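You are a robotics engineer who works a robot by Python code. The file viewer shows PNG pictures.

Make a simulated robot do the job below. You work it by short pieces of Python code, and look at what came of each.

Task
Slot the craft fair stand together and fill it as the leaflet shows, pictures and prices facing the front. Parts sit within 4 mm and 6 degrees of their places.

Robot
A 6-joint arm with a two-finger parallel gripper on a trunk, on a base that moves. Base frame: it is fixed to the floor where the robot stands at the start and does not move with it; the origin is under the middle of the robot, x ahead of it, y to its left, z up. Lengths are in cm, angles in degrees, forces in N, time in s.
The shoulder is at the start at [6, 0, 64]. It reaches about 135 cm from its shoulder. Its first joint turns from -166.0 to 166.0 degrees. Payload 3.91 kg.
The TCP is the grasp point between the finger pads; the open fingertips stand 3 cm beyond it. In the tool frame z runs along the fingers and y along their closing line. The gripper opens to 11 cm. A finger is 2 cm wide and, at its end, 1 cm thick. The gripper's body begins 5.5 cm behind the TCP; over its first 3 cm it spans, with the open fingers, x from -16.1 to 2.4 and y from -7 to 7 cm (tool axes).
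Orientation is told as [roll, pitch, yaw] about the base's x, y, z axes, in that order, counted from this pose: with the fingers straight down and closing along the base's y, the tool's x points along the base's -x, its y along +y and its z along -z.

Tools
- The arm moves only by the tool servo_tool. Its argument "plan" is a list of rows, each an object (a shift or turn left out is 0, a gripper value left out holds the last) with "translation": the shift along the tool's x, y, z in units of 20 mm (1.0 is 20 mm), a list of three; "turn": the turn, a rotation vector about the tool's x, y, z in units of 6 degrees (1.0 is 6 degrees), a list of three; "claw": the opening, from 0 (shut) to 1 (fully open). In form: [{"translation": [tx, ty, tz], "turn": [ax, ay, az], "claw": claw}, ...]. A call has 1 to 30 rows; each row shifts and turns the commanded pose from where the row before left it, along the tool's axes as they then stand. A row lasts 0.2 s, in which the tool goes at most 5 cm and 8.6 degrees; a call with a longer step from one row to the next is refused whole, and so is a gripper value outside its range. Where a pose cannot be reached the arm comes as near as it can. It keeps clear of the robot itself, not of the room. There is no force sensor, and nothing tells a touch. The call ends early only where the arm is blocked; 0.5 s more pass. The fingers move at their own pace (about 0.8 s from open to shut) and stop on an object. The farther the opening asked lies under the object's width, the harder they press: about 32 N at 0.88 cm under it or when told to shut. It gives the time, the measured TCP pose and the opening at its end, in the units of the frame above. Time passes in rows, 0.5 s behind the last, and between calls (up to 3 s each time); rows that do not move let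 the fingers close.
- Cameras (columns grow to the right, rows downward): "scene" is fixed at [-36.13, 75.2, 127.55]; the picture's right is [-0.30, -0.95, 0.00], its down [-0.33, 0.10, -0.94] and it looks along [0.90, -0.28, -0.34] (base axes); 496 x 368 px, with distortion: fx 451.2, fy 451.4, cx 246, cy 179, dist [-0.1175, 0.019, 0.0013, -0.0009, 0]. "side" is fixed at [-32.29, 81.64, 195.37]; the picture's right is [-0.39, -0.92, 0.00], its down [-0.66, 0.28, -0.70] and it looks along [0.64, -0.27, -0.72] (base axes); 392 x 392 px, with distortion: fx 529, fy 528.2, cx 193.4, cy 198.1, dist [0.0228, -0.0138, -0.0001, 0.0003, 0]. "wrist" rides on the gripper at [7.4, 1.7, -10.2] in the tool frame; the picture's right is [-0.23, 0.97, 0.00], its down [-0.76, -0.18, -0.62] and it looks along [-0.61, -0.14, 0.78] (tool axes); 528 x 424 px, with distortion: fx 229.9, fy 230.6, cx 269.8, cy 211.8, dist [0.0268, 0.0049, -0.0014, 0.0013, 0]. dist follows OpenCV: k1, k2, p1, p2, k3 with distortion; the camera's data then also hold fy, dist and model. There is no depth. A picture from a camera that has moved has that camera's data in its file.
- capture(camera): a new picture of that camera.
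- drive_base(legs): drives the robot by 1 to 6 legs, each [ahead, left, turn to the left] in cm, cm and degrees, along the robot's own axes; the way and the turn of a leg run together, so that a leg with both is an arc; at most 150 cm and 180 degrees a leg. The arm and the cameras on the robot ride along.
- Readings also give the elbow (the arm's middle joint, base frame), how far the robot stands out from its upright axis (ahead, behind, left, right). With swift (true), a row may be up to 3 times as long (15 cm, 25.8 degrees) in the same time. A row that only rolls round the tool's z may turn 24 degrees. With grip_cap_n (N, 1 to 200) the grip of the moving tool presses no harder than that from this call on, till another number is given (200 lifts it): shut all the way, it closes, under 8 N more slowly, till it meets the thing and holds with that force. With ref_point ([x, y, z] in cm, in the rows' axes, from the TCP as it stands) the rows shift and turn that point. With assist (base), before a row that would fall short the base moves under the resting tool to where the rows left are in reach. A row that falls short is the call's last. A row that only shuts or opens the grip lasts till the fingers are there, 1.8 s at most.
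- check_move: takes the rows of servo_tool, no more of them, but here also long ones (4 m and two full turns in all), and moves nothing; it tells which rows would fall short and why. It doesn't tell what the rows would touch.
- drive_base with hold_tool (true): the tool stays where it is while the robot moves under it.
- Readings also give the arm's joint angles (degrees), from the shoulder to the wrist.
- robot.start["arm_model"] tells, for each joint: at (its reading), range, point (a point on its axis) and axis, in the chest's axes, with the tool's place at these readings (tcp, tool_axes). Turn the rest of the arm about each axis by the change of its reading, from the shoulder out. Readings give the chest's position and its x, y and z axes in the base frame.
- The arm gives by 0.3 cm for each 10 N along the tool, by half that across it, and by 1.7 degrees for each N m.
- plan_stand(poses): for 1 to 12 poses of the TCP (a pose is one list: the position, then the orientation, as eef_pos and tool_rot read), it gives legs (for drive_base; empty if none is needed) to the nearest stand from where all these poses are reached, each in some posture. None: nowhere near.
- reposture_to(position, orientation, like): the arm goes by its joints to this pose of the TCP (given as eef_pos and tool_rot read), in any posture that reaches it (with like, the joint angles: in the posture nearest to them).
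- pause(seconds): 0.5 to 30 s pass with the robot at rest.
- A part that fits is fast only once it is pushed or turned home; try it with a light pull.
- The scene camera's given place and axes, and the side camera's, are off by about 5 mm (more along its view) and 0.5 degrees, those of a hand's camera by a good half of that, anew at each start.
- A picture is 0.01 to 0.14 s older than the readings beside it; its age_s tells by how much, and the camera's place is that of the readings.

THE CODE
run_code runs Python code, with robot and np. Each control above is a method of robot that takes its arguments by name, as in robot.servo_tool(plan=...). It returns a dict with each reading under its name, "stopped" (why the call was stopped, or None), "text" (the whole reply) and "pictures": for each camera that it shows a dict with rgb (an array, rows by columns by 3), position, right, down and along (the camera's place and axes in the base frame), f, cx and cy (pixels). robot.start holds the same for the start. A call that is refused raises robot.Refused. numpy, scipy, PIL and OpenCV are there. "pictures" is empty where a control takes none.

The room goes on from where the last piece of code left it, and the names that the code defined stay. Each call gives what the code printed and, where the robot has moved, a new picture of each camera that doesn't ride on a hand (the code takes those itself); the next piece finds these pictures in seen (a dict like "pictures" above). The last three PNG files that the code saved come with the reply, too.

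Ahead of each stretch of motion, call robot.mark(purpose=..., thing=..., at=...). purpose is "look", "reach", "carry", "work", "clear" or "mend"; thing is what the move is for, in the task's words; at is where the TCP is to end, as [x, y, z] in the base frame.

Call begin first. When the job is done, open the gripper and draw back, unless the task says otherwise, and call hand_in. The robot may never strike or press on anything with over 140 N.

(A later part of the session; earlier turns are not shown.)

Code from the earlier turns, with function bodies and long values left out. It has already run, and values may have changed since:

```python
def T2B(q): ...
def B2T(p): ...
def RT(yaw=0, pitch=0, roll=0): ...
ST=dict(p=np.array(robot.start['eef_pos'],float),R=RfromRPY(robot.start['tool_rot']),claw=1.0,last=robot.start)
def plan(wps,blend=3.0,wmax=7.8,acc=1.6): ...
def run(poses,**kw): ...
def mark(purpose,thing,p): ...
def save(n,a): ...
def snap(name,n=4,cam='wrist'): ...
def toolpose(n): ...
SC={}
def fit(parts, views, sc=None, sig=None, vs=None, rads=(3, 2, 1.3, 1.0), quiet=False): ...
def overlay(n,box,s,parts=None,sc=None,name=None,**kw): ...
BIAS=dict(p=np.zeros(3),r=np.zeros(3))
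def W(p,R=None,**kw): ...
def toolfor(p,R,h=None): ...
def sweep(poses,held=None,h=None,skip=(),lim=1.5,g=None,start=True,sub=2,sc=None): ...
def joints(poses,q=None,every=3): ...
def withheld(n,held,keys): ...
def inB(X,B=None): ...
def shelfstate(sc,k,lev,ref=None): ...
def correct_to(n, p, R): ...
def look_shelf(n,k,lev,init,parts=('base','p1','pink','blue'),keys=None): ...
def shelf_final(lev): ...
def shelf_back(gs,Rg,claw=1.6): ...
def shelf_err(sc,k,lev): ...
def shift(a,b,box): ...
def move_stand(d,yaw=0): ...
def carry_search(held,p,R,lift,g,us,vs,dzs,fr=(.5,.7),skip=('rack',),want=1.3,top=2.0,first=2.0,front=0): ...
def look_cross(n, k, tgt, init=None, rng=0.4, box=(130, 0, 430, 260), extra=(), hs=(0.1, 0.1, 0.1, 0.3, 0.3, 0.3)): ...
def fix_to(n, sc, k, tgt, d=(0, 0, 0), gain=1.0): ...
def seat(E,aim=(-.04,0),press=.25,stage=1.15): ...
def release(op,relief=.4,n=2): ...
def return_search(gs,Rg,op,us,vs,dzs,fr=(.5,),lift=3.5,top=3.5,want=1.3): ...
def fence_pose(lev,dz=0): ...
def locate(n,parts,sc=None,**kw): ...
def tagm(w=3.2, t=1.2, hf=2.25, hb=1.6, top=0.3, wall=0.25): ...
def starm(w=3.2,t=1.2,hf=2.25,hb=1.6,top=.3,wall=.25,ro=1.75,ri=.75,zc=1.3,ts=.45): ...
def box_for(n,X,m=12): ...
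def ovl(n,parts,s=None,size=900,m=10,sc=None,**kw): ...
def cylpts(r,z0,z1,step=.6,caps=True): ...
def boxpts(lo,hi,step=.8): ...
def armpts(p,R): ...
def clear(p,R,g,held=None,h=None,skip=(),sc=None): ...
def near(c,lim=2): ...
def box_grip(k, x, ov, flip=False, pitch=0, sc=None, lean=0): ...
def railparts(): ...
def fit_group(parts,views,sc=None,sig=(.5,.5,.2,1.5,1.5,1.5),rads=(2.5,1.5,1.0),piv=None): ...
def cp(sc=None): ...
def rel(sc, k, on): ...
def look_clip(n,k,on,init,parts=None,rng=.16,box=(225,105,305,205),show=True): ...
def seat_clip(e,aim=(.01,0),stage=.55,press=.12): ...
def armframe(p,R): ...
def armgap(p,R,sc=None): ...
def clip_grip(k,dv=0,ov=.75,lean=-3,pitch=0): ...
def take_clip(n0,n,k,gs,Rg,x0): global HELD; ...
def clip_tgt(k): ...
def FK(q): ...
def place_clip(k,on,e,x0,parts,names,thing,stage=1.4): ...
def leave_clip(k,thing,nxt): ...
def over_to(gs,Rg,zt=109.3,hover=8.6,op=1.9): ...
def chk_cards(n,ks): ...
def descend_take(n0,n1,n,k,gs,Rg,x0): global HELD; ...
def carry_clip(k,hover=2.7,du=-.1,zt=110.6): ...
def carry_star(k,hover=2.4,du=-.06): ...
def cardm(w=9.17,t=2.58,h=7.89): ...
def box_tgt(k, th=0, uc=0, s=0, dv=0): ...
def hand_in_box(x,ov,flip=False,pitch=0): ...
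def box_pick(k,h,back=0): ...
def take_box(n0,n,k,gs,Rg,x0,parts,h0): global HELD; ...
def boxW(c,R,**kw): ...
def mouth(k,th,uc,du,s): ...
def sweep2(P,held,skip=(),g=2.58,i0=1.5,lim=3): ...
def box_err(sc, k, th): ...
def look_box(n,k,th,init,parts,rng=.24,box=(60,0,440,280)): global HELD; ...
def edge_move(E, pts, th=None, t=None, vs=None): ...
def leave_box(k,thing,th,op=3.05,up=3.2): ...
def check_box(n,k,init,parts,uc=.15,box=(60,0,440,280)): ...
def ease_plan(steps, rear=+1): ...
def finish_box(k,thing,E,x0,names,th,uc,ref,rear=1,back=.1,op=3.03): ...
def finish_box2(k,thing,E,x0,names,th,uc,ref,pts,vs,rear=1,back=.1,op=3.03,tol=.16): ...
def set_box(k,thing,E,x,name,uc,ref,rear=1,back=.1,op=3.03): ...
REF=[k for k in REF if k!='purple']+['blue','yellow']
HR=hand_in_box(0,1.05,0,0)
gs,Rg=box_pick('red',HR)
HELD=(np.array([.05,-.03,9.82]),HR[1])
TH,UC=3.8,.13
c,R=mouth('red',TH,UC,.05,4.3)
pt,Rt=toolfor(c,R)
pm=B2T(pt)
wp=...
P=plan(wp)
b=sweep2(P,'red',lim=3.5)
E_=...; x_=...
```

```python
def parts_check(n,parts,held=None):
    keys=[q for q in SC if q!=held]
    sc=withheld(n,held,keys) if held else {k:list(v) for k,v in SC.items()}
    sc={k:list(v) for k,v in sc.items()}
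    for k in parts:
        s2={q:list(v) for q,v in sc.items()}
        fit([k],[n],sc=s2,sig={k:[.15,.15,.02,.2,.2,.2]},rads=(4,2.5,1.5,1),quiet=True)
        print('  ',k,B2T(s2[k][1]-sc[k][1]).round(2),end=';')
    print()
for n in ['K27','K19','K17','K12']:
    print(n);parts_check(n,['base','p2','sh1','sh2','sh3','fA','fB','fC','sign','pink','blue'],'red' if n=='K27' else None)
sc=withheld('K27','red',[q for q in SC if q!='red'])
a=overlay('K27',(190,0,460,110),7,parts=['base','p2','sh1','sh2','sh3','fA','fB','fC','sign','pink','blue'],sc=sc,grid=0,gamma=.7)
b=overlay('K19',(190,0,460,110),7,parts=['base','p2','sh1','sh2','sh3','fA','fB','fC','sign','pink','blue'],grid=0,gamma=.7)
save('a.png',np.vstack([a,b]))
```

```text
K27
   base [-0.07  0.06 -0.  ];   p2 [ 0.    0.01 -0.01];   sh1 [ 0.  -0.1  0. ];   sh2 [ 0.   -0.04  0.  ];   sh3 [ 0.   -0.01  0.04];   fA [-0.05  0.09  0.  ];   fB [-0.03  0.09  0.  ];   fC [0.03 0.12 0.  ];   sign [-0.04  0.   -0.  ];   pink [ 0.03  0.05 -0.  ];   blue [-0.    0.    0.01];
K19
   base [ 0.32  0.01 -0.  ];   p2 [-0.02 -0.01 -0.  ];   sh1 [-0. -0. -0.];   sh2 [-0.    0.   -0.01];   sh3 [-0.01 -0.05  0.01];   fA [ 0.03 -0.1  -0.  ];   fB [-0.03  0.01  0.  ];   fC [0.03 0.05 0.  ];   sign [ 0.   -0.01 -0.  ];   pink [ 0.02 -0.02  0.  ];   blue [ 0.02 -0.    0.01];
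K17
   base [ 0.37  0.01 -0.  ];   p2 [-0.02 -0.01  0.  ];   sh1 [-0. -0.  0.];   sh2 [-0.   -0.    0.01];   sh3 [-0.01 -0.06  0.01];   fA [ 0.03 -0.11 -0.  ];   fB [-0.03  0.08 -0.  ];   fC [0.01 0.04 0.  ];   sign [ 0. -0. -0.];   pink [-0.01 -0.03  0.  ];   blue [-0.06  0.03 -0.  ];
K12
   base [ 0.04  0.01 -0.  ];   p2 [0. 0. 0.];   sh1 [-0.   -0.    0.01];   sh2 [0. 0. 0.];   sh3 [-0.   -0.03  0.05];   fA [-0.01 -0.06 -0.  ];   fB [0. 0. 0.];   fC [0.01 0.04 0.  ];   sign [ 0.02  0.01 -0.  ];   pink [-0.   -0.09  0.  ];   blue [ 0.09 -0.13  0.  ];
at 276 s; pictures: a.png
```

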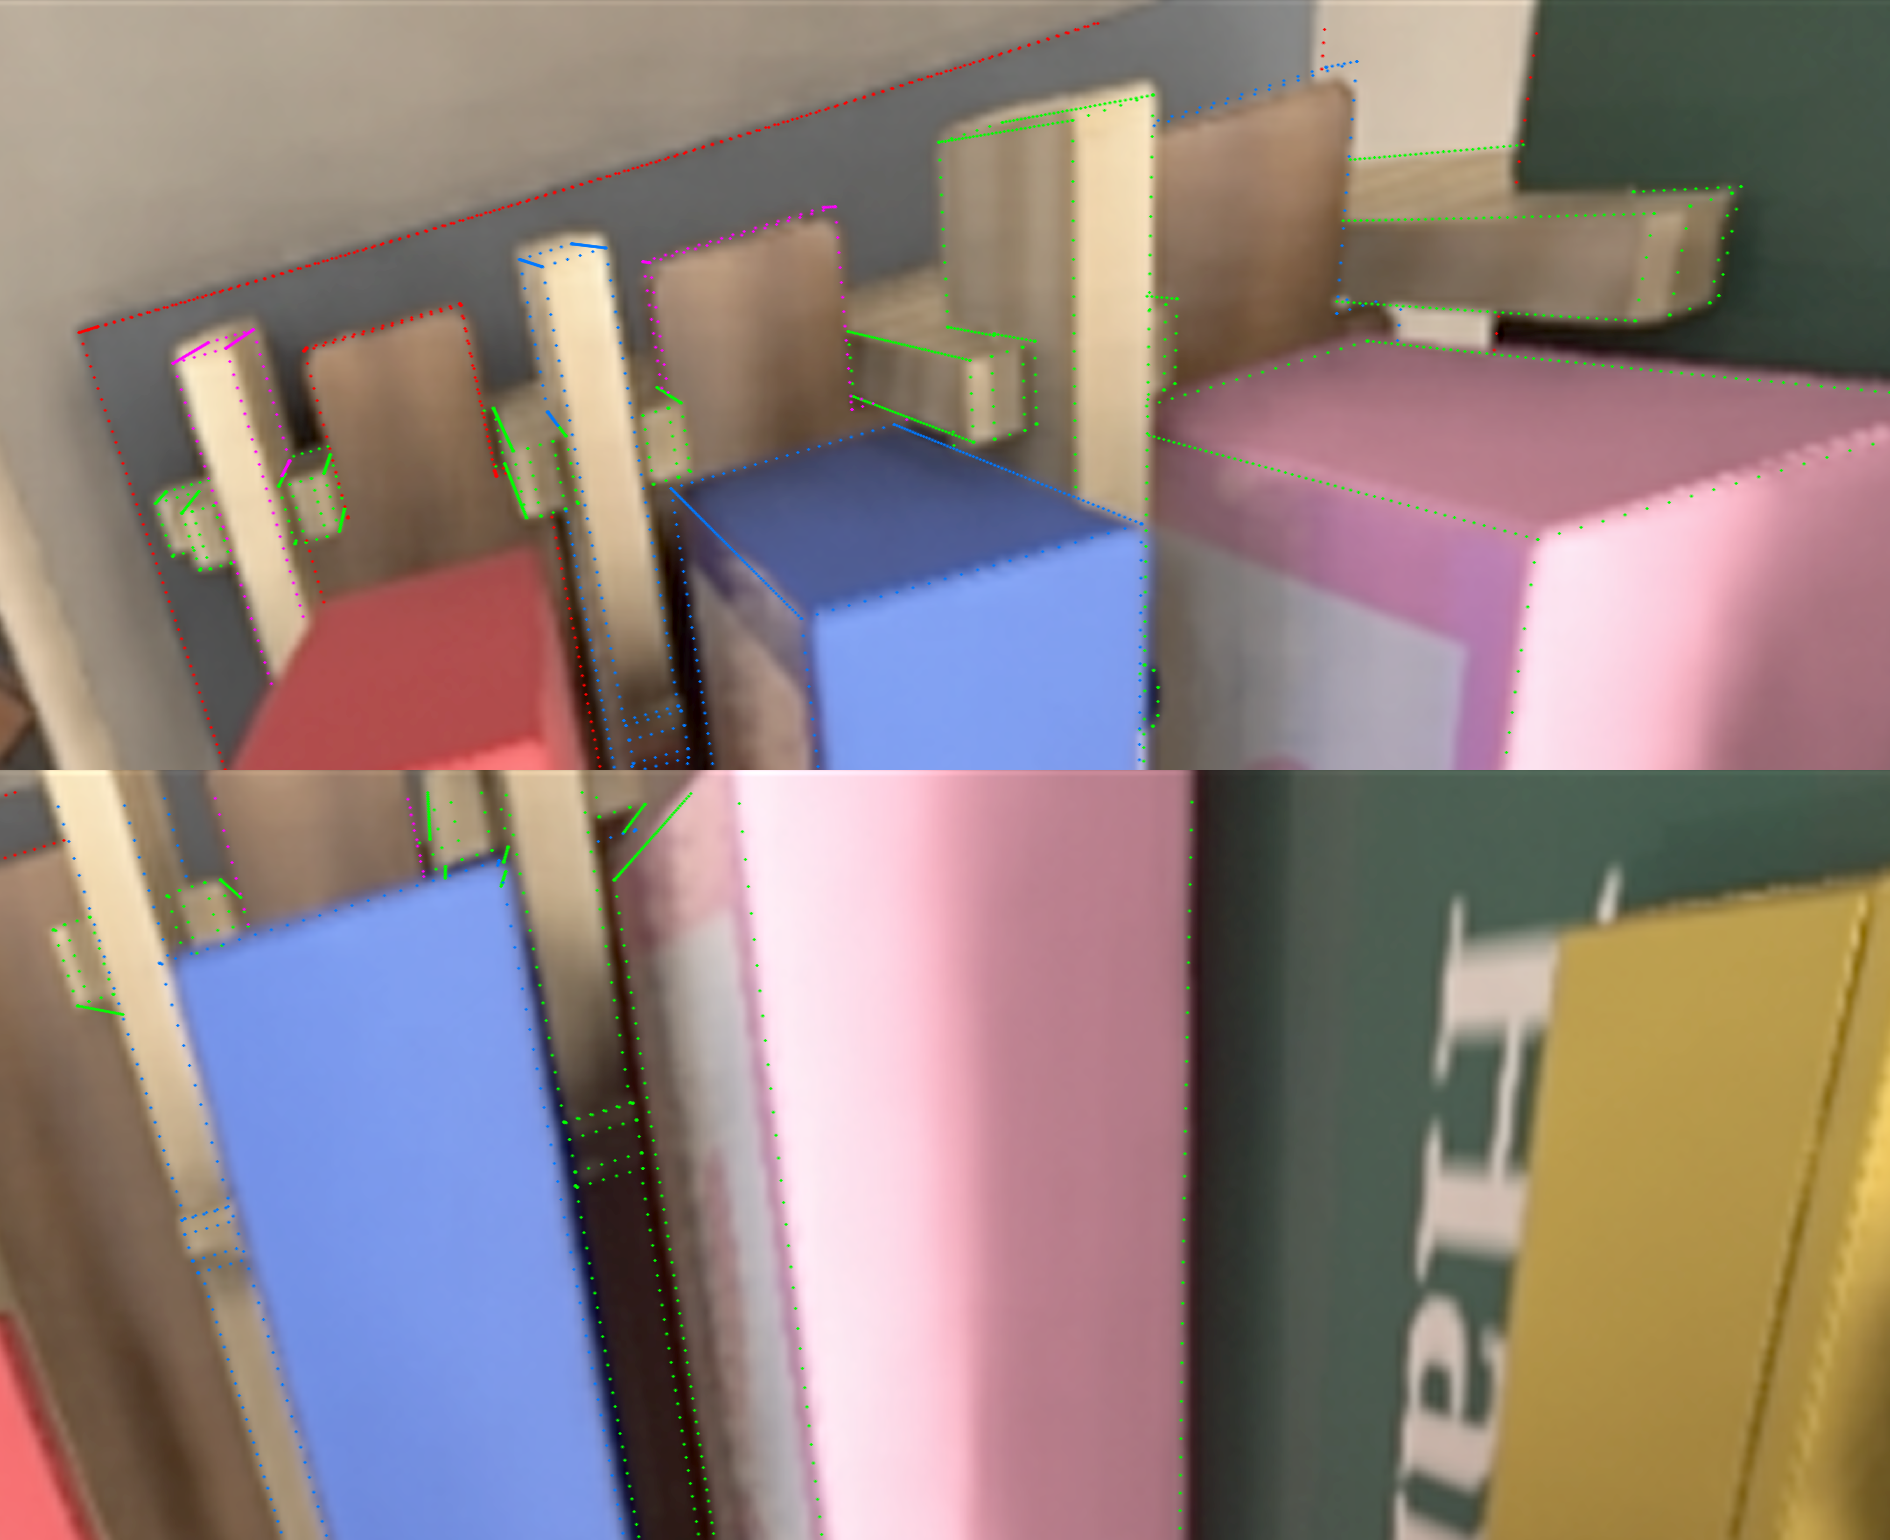

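```python
edge_move(E_,[(UC+.02,.02,3.5),(UC+.04,.02,1.4),(UC+.04,.02,.35)],vs=[.5,.7,.45])
x_,sc_,E_=look_box('K28','red',TH,x_,REF,rng=.16,box=(60,0,528,300))
```

```text
t 278.4  TCP(table) [56.11 27.46 94.37] err(table) [-0.04 -0.32  0.1 ] rot err(table) [ 0.2   0.25 -0.14] grip 2.53 J [-54.2, -11.9, 0.0, 115.0, -2.4, 73.7, 129.3]  
asked 4.06 got 4.18
K28 pose-cmd [ 0.02 -0.21  0.13] [ 0.24  0.21 -0.06]
locate K28 true-read [ 0.12  0.12 -0.06 -0.12 -0.21  0.15] sd [0.01 0.01 0.01 0.06 0.07 0.05] n 1162 med 0.42
in hand red [ 0.07 -0.06  9.79] [-0.25  0.02  0.05]
front bottom edge (left,right) [0.28 0.05 0.34] [0.29 0.05 0.32] lean 3.8
part-fB 0.20, part-tY 0.25, part-p2 0.26, part-sh3 0.30, fing-blue 0.48, part-fC 0.54, tip-blue 0.70, part-sh2 0.93
at 278 s; pictures: scene, side, a.png, b.png
```

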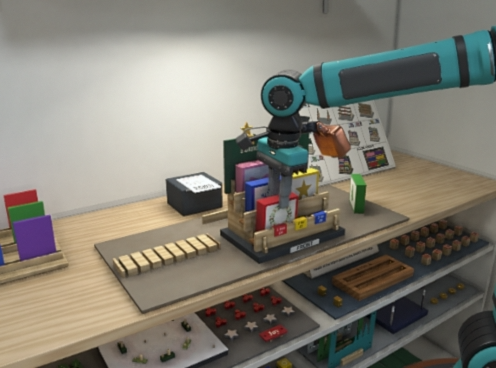

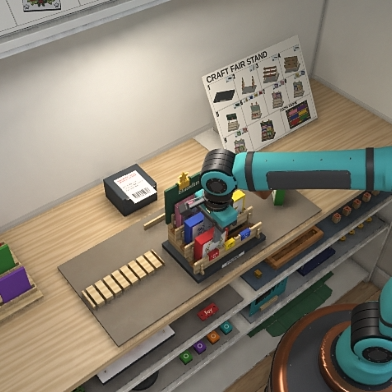

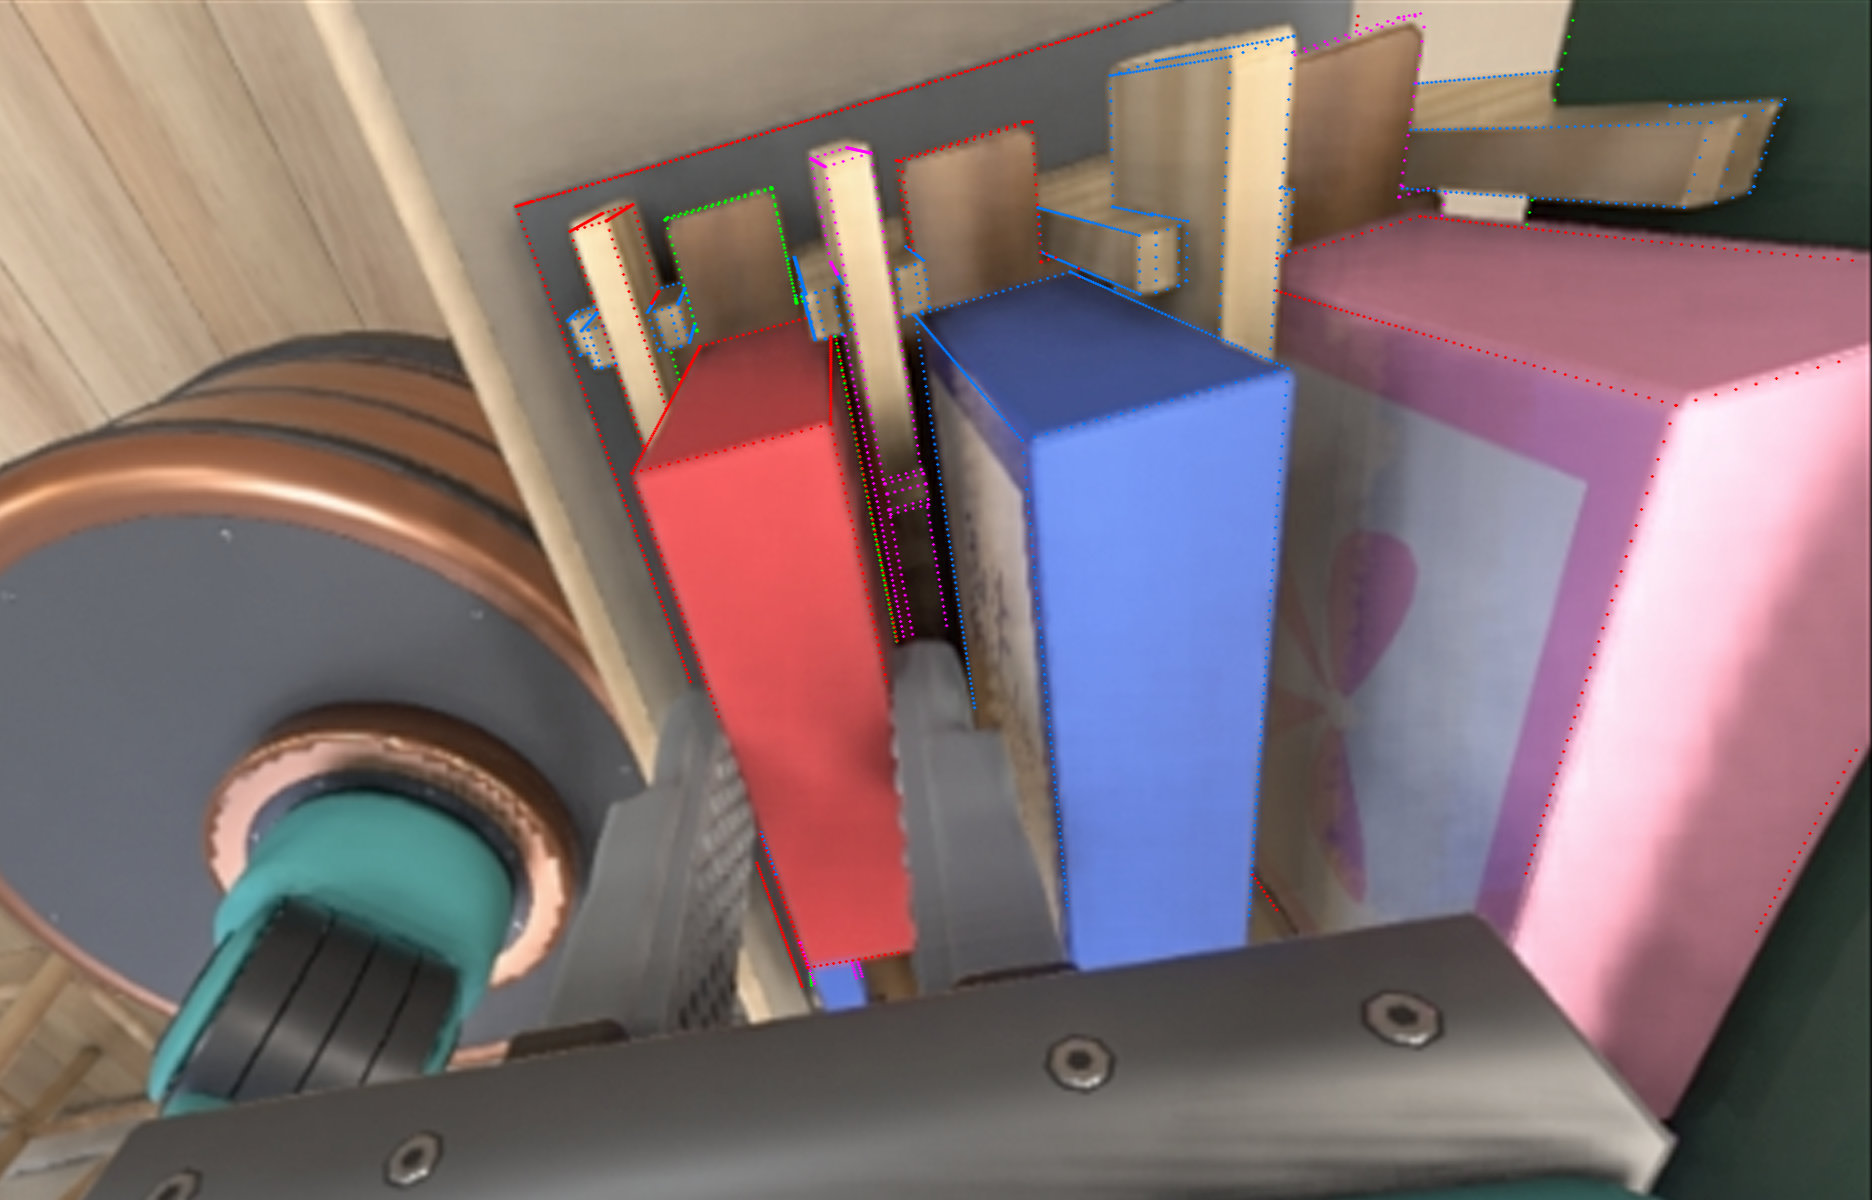

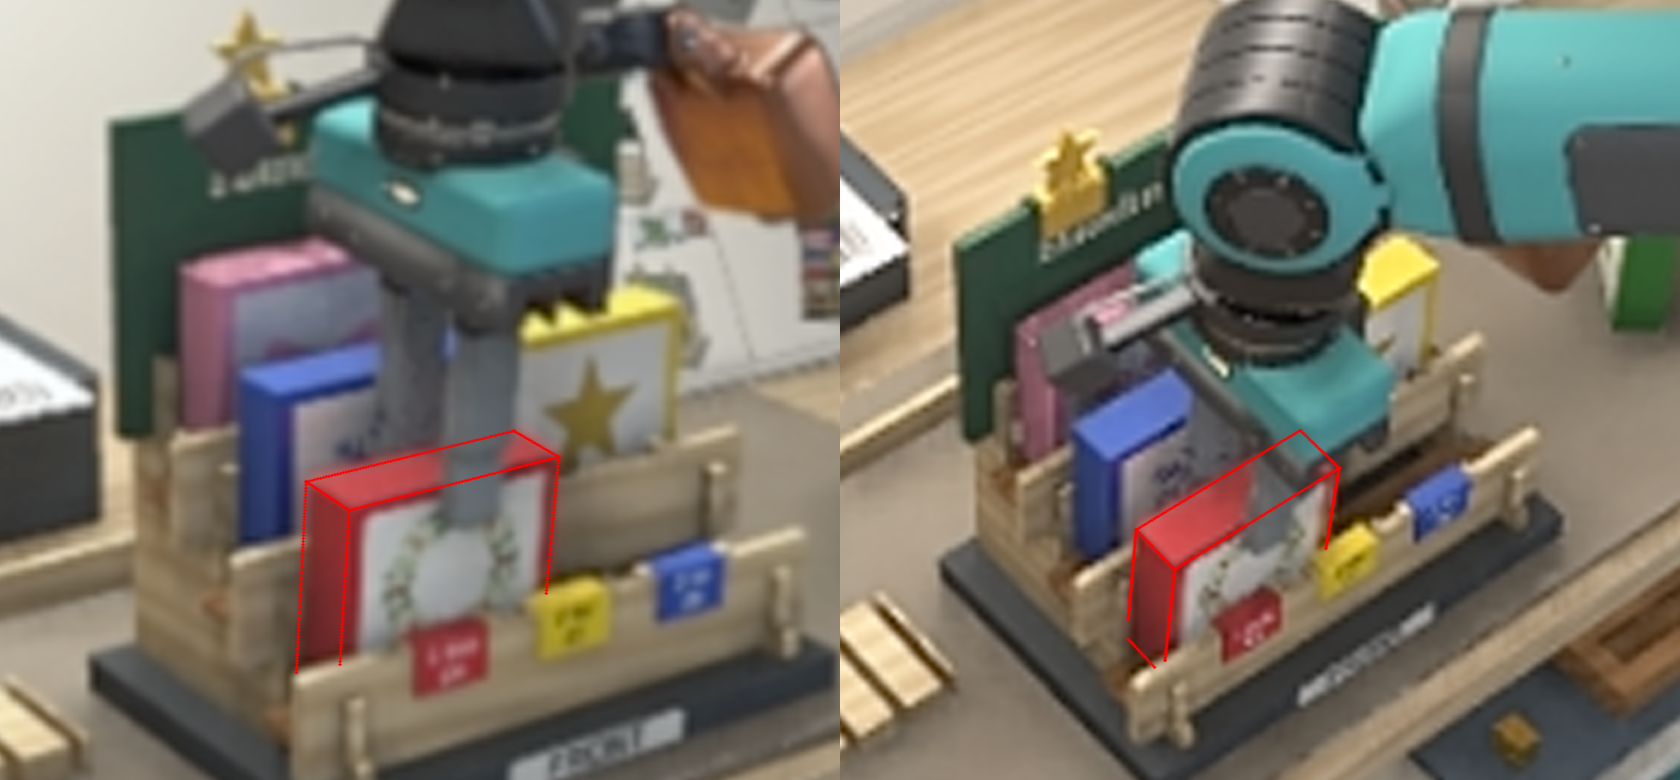

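```python
edge_move(E_,[(UC-.02,.03,.26),(UC-.02,.03,.04)],vs=[.2,.2])
x_,sc_,E_=look_box('K29','red',TH,x_,REF,rng=.16,box=(60,0,528,300))
```

```text
t 279.0  TCP(table) [55.89 27.47 94.11] err(table) [-0.09 -0.29  0.13] rot err(table) [ 0.2   0.25 -0.14] grip 2.53 J [-54.4, -12.0, 0.0, 115.5, -2.4, 73.4, 129.5]  
asked 0.29 got 0.26
K29 pose-cmd [-0.11 -0.2   0.18] [ 0.19  0.21 -0.08]
locate K29 true-read [ 0.18  0.09 -0.12 -0.11 -0.22  0.1 ] sd [0.01 0.01 0.01 0.05 0.07 0.05] n 1064 med 0.43
in hand red [ 0.07 -0.07  9.79] [-0.34  0.    0.08]
front bottom edge (left,right) [0.04 0.01 0.04] [0.04 0.01 0.03] lean 3.7
part-tY -0.04, part-sh3 0.01, part-fC 0.28, part-p2 0.31, part-fB 0.46, fing-blue 0.72, tip-blue 0.94, tip-fB 1.14, part-sh2 1.19
at 279 s; pictures: scene, side, a.png, b.png
```

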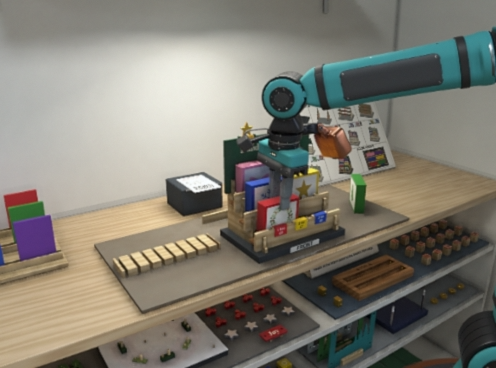

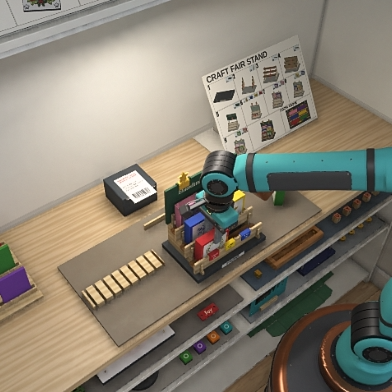

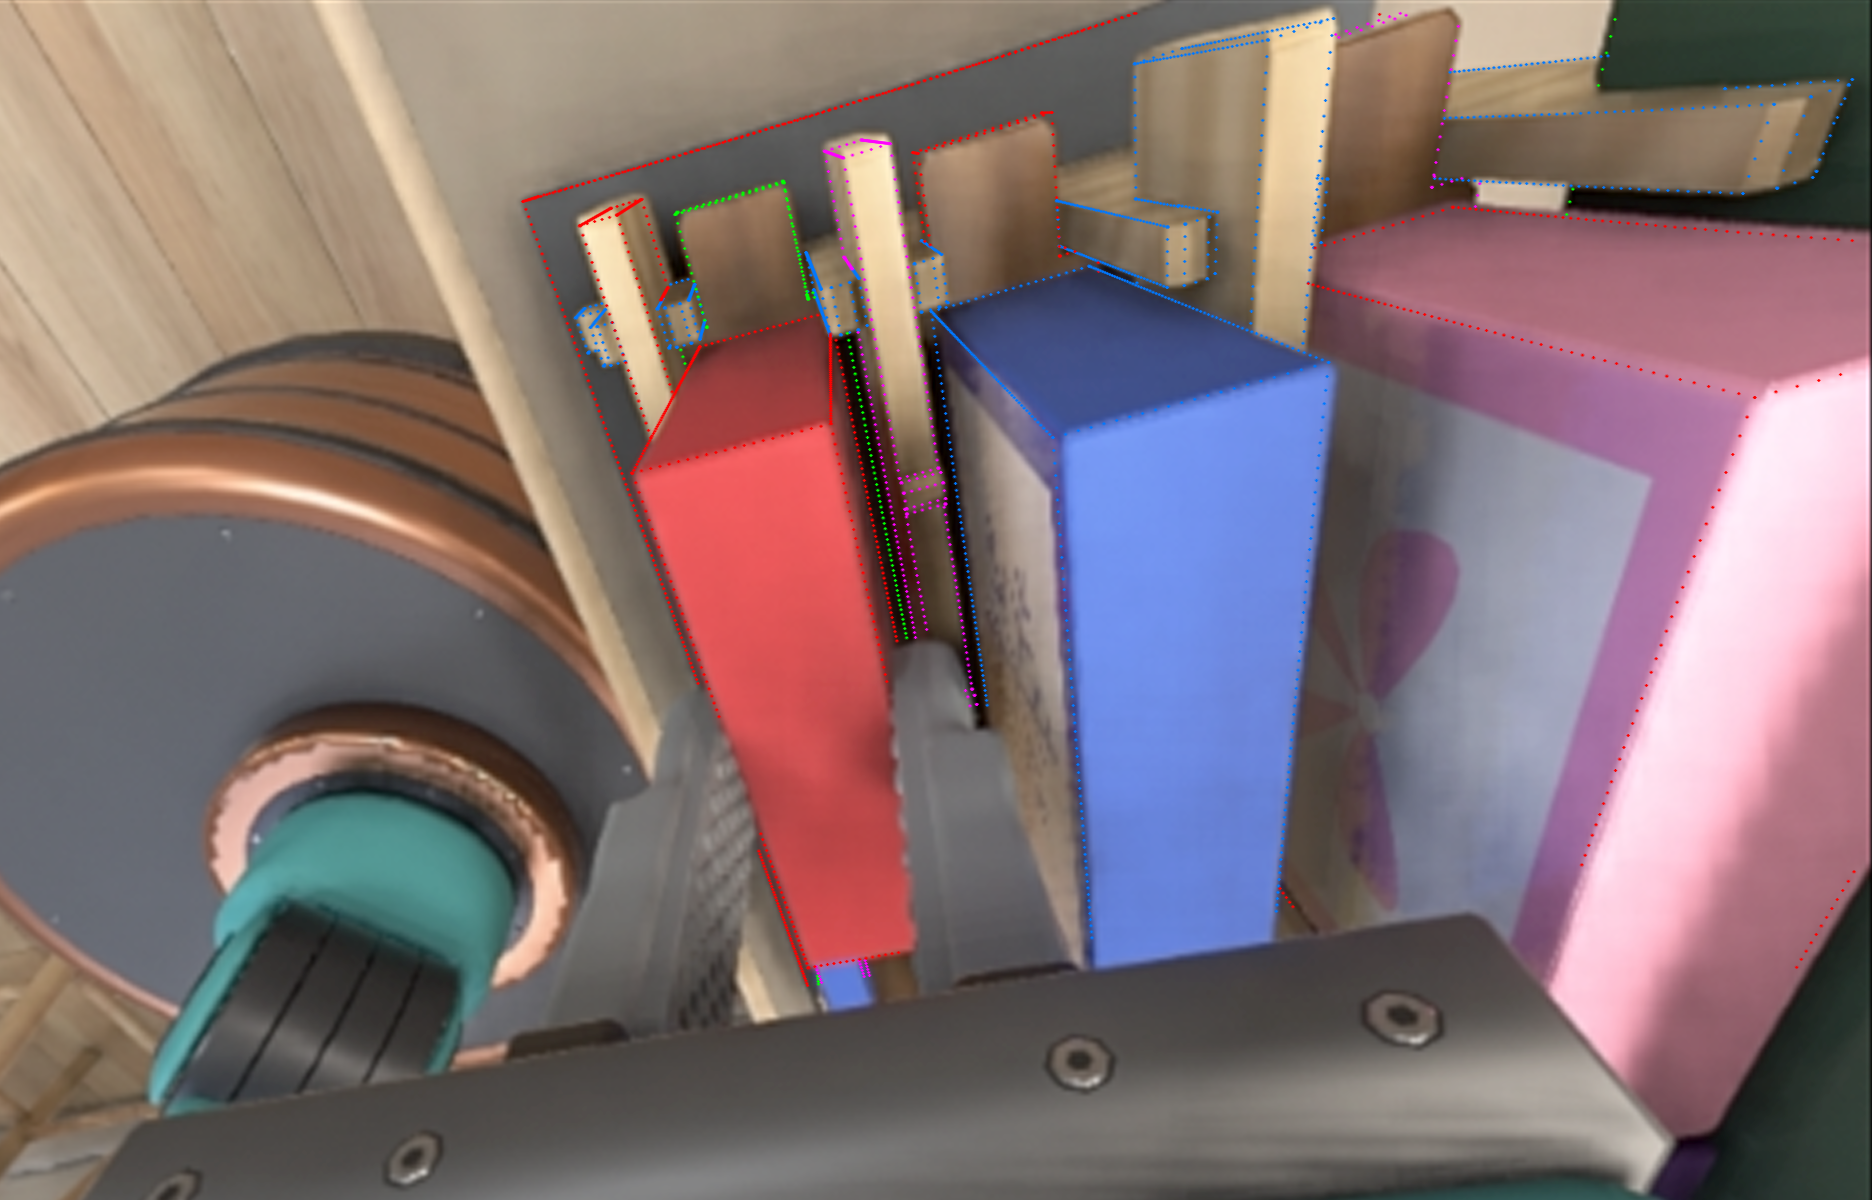

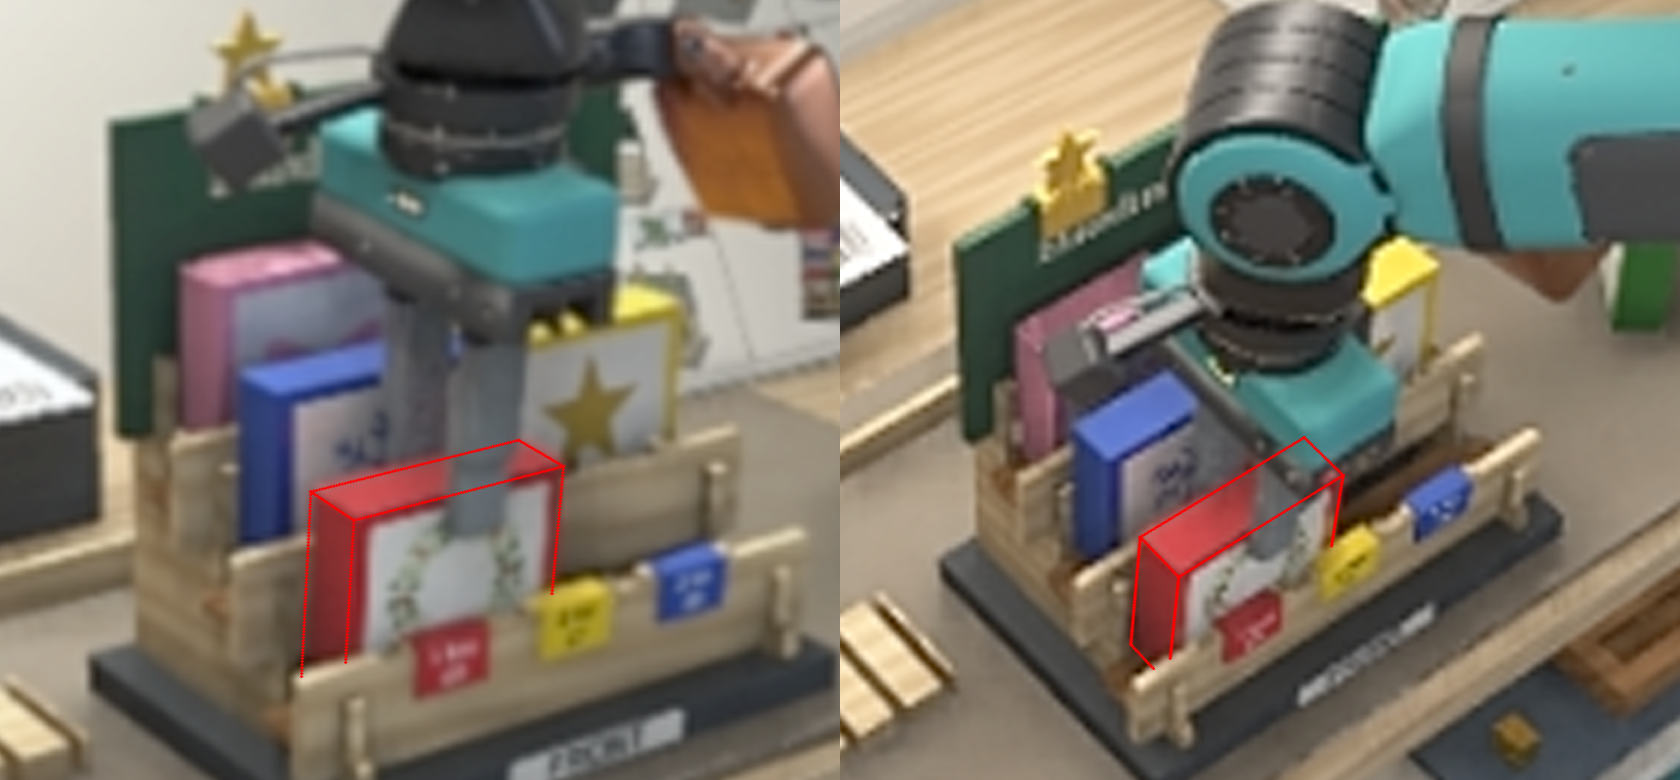

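```python
op=2.95;d=(op-2.585)/2
P=ease_plan([(d,.03,0,op),(d,.03,0,op),(d+.05,.2,1,op),(d+.12,.45,2,op),(d+.18,.75,3,op),(d+.18,1.25,3,op),(d+.05,2.1,3,op),(d-.2,3.2,3,op)],1)
p,R=toolpose('K29');dp=p-ST['p'];dR=R@ST['R'].T
for q in P: print(near(clear(q[0]+dp,dR@q[1],op,None,skip=('red',)),1.0))
mark('clear','red card box',P[-1][0]);run(P)
x_=check_box('K30','red',x_,REF,uc=.08,box=(60,0,528,300));print(box_err(SC,'red',0))
for n in ('K27','K29','K30'):
    sc={k:list(v) for k,v in SC.items()}
    if n!='K30': sc=withheld(n,'red',[q for q in SC if q!='red'])
    for k in ('blue','pink'):
        sc[k]=list(sc[k]);fit([k],[n],sc=sc,sig={k:[.15,.15,.03,.3,.2,1.]},rads=(3,2,1.5,1),quiet=True);E,t=box_err(sc,k,0);print(n,k,E[:,0],E[0,1].round(2),round(t,2))
```

```text
fing-blue 0.53, tip-blue 0.76
fing-blue 0.53, tip-blue 0.76
fing-blue 0.54, tip-blue 0.71
fing-blue 0.52, tip-blue 0.64
fing-blue 0.51, tip-blue 0.58
tip-blue 0.58, fing-blue 0.59
tip-blue 0.71
tip-blue 0.96
t 281.4  TCP(table) [55.41 27.58 97.34] err(table) [-0.22 -0.17  0.27] rot err(table) [-0.11  0.25 -0.04] grip 2.94 J [-55.6, -13.4, 0.0, 113.5, -4.6, 74.7, 131.1]  
K30 pose-cmd [-0.19 -0.19  0.23] [-0.1   0.24 -0.05]
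locate K30 true-read [ 0.18  0.08 -0.2  -0.07 -0.24  0.05] sd [0.01 0.01 0.01 0.05 0.07 0.03] n 1581 med 0.42
red [56.64 27.72 84.2 ] [  0.1   -0.09 -90.25] d [ 0.01 -0.08  0.05  0.1  -0.09 -0.19] sd [0.03 0.06 0.03 0.47 0.18 0.27] {'K30': (182, 0.2), 'S_': (163, 0.49), 'D_': (189, 0.46)}
centre error [-0.   -0.01  0.05] rot [-0.09 -0.1  -0.19]
(array([[ 0.01, -0.  ,  0.04],
       [-0.02, -0.  ,  0.05]]), np.float64(0.09710102473931409))
K27 blue [0.18 0.08] 0.03 -0.12
K27 pink [-0.02  0.05] 0.03 -0.06
K29 blue [0.2 0.1] 0.03 -0.16
K29 pink [-0.    0.08] 0.03 0.04
K30 blue [0.18 0.09] 0.03 -0.05
K30 pink [-0.02  0.06] 0.03 -0.02
at 281 s; pictures: scene, side, a.png, b.png
```

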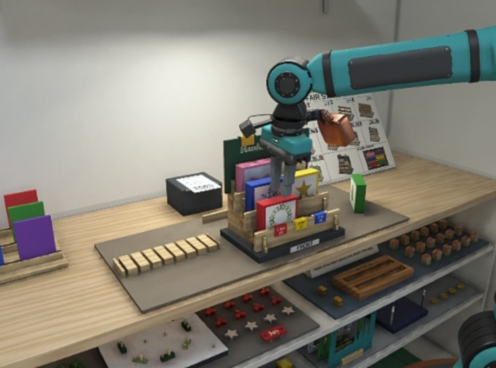

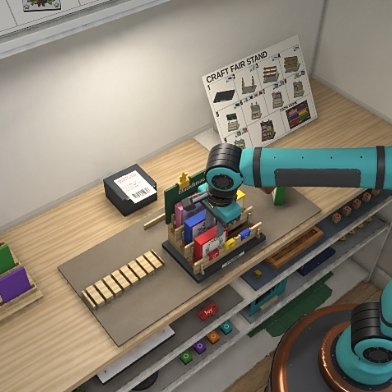

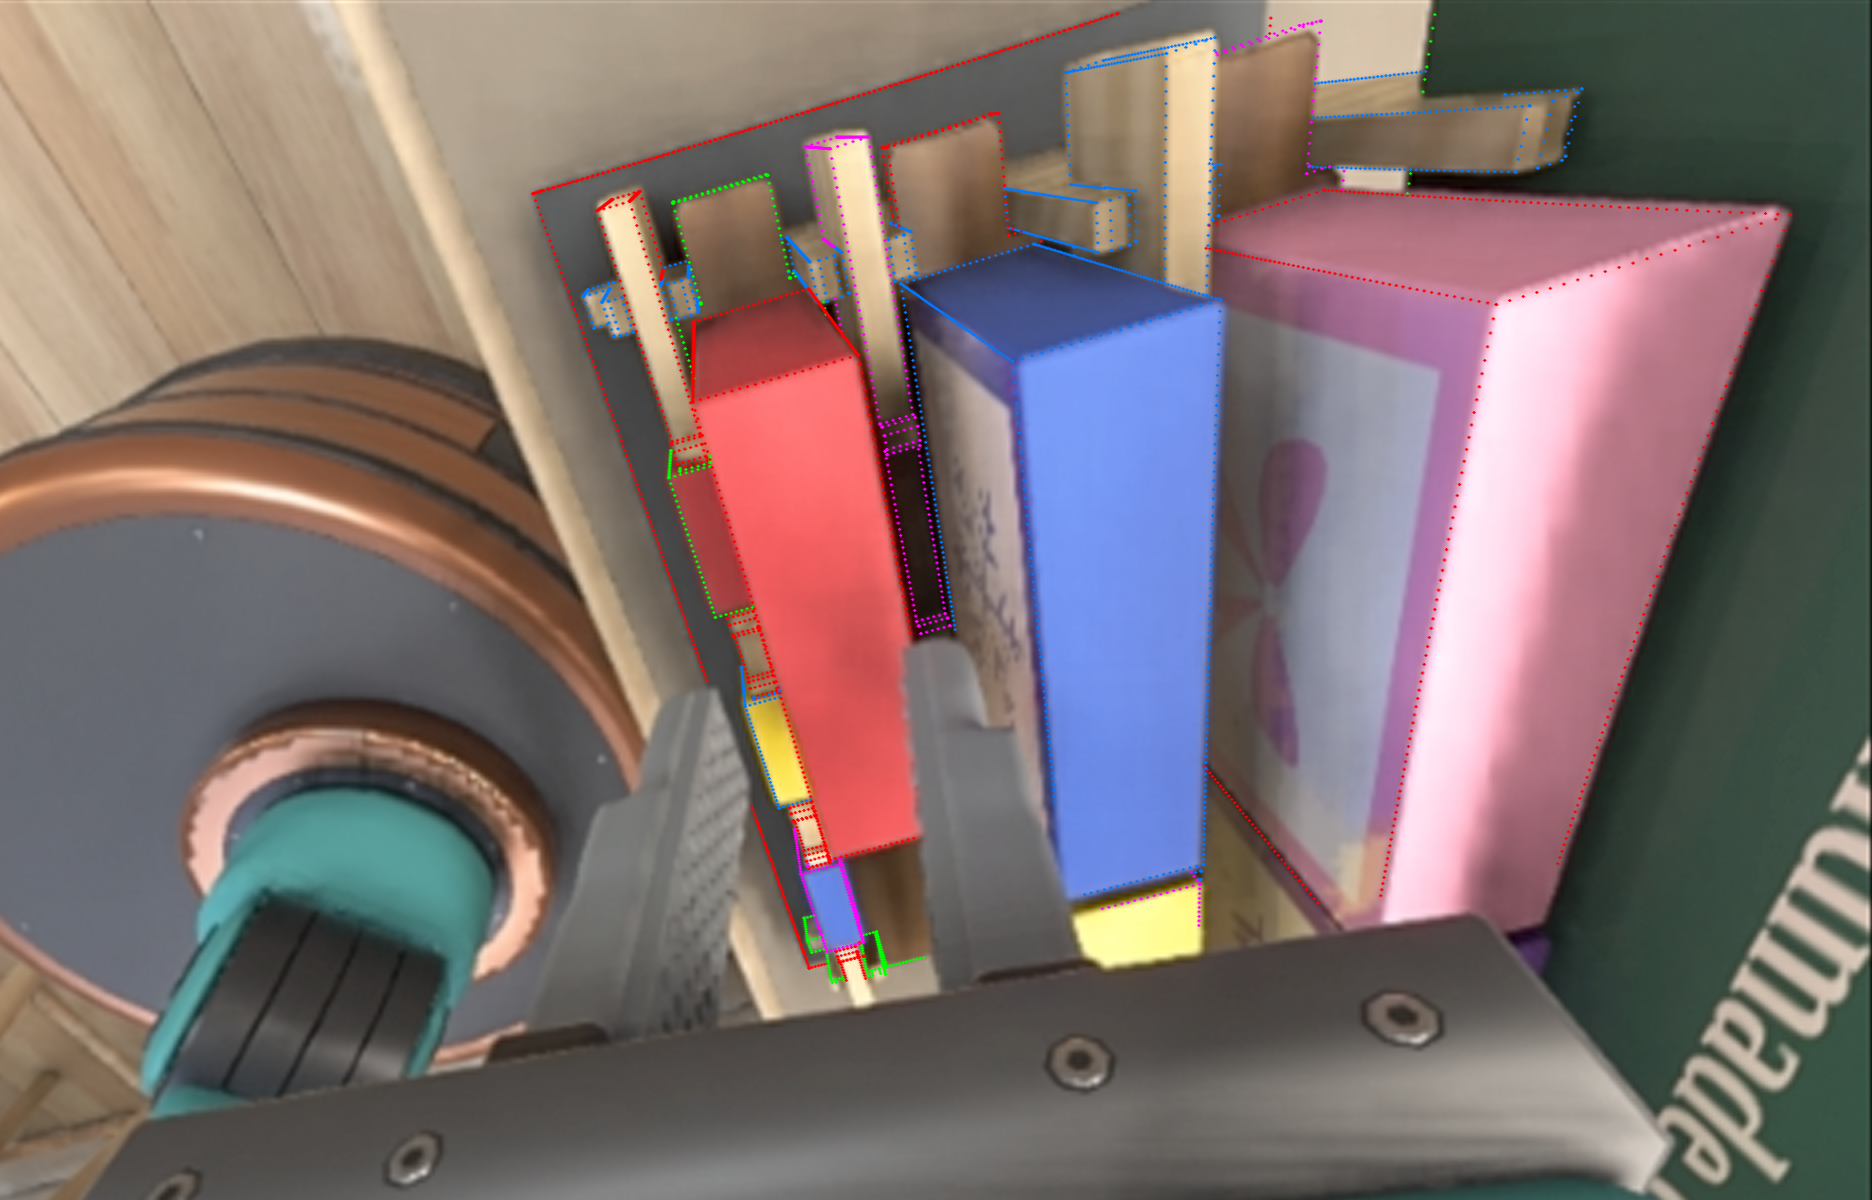

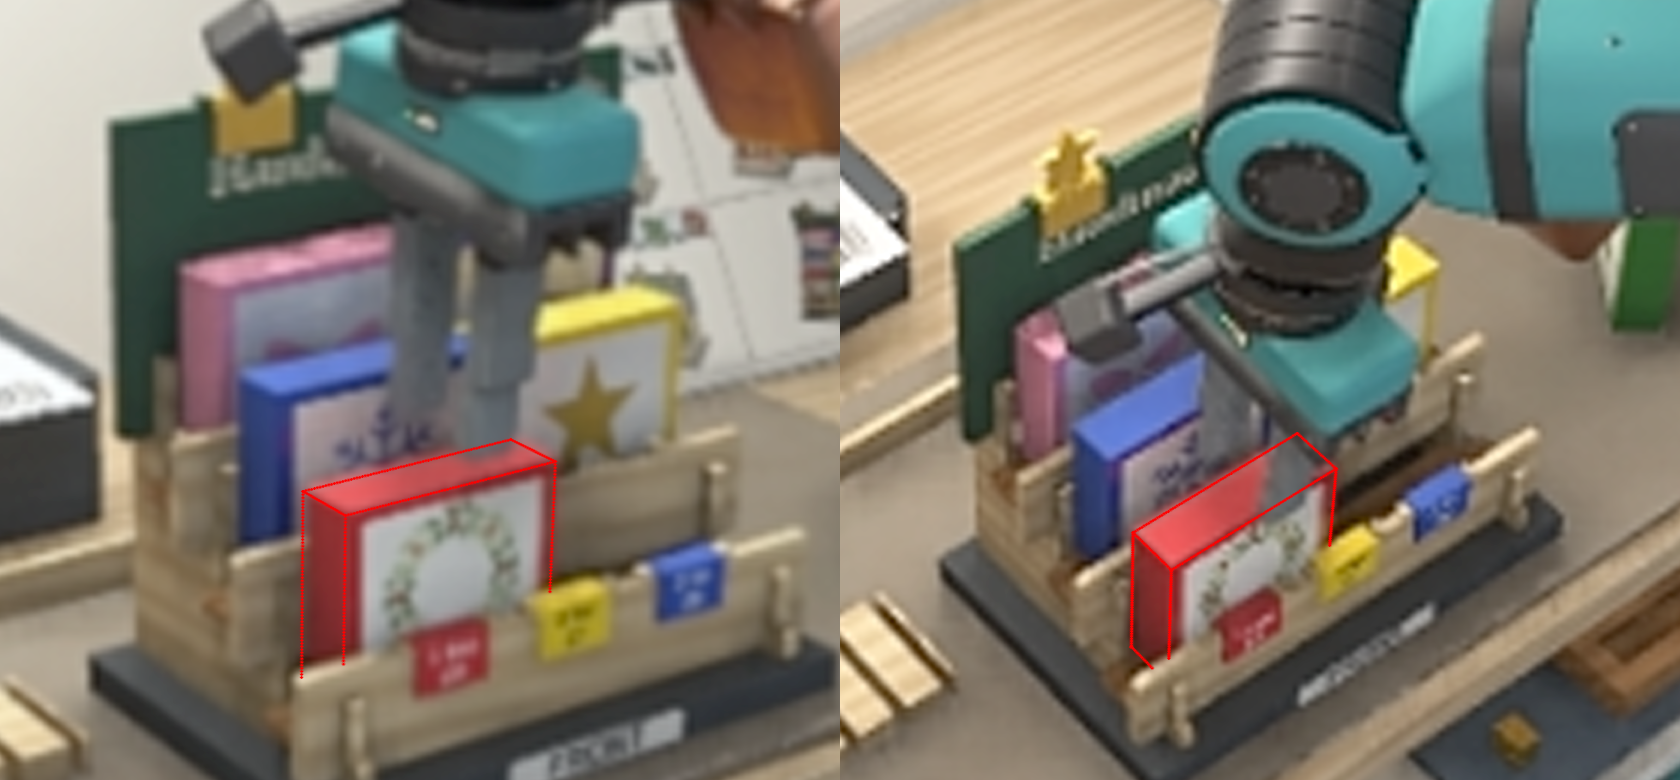

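```python
SC['red'][1:]=box_tgt('red',0,0.0,0,0.0);REF=REF+['red']
HG=hand_in_box(0,1.05,1,0)
gs,Rg=box_pick('green',HG);g=B2T(gs);print(g)
BIAS['p']=T2B([-.2,-.22,0]);BIAS['r']=T2B(np.radians([0,.1,.05]))
wp=[dict(p=ST['p']+T2B([-1.2,-.5,2.0]),v=2.8,b=1.5),
    W(T2B([54.5,14,99.3]),RT(-78),claw=3.8/11,b=5),
    W(T2B([g[0]-2,g[1]+1.5,97.5]),Rg,b=3),
    W(T2B(g+[0,0,2.6]),Rg,v=2.5)]
P=plan(wp);b=sweep(P,lim=3.5,sub=3);joints(P)
if min(v[0] for v in b.values())>1.0:
    mark('reach','green card box',gs);run(P)
    snap('K31');x_=locate('K31',['green'],rng=.5);print(x_)
    overlay('K31',(0,0,528,330),3,parts=['green','base','p1','sign','yellow','purple','fA','fB','fC'],name='a.png',grid=0,gamma=.8)
```

```text
[63.73 -4.57 90.56]
12 rows; nearest: tip-blue 1.50@0.333333, tip-yellow 1.58@5.33333, tip-green 1.66@12, tip-red 2.64@0.333333, fing-blue 2.99@0.333333
J min [-56. -19.   0. 113.  -5.  75.  33.] max [-12. -12.   0. 117.  -0.  83. 131.] step [ 6.  2.  0.  1.  2.  2. 13.] end [-12. -12.   0. 117.  -0.  76.  33.]
t 284.2  TCP(table) [63.71 -4.63 93.16] err(table) [-0.21 -0.29 -0.  ] rot err(table) [0.04 0.14 0.07] grip 3.82 J [-11.9, -12.8, 0.0, 117.1, -0.1, 75.7, 32.9]  
K31 pose-cmd [-0.26 -0.36  0.05] [0.06 0.19 0.09]
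locate K31 true-read [ 0.27 -0.01  0.    0.01 -0.01  0.04] sd [0.02 0.02 0.04 0.1  0.1  0.1 ] n 283 med 0.24
[ 0.27 -0.01  0.    0.01 -0.01  0.04]
at 284 s; pictures: scene, side, a.png
```

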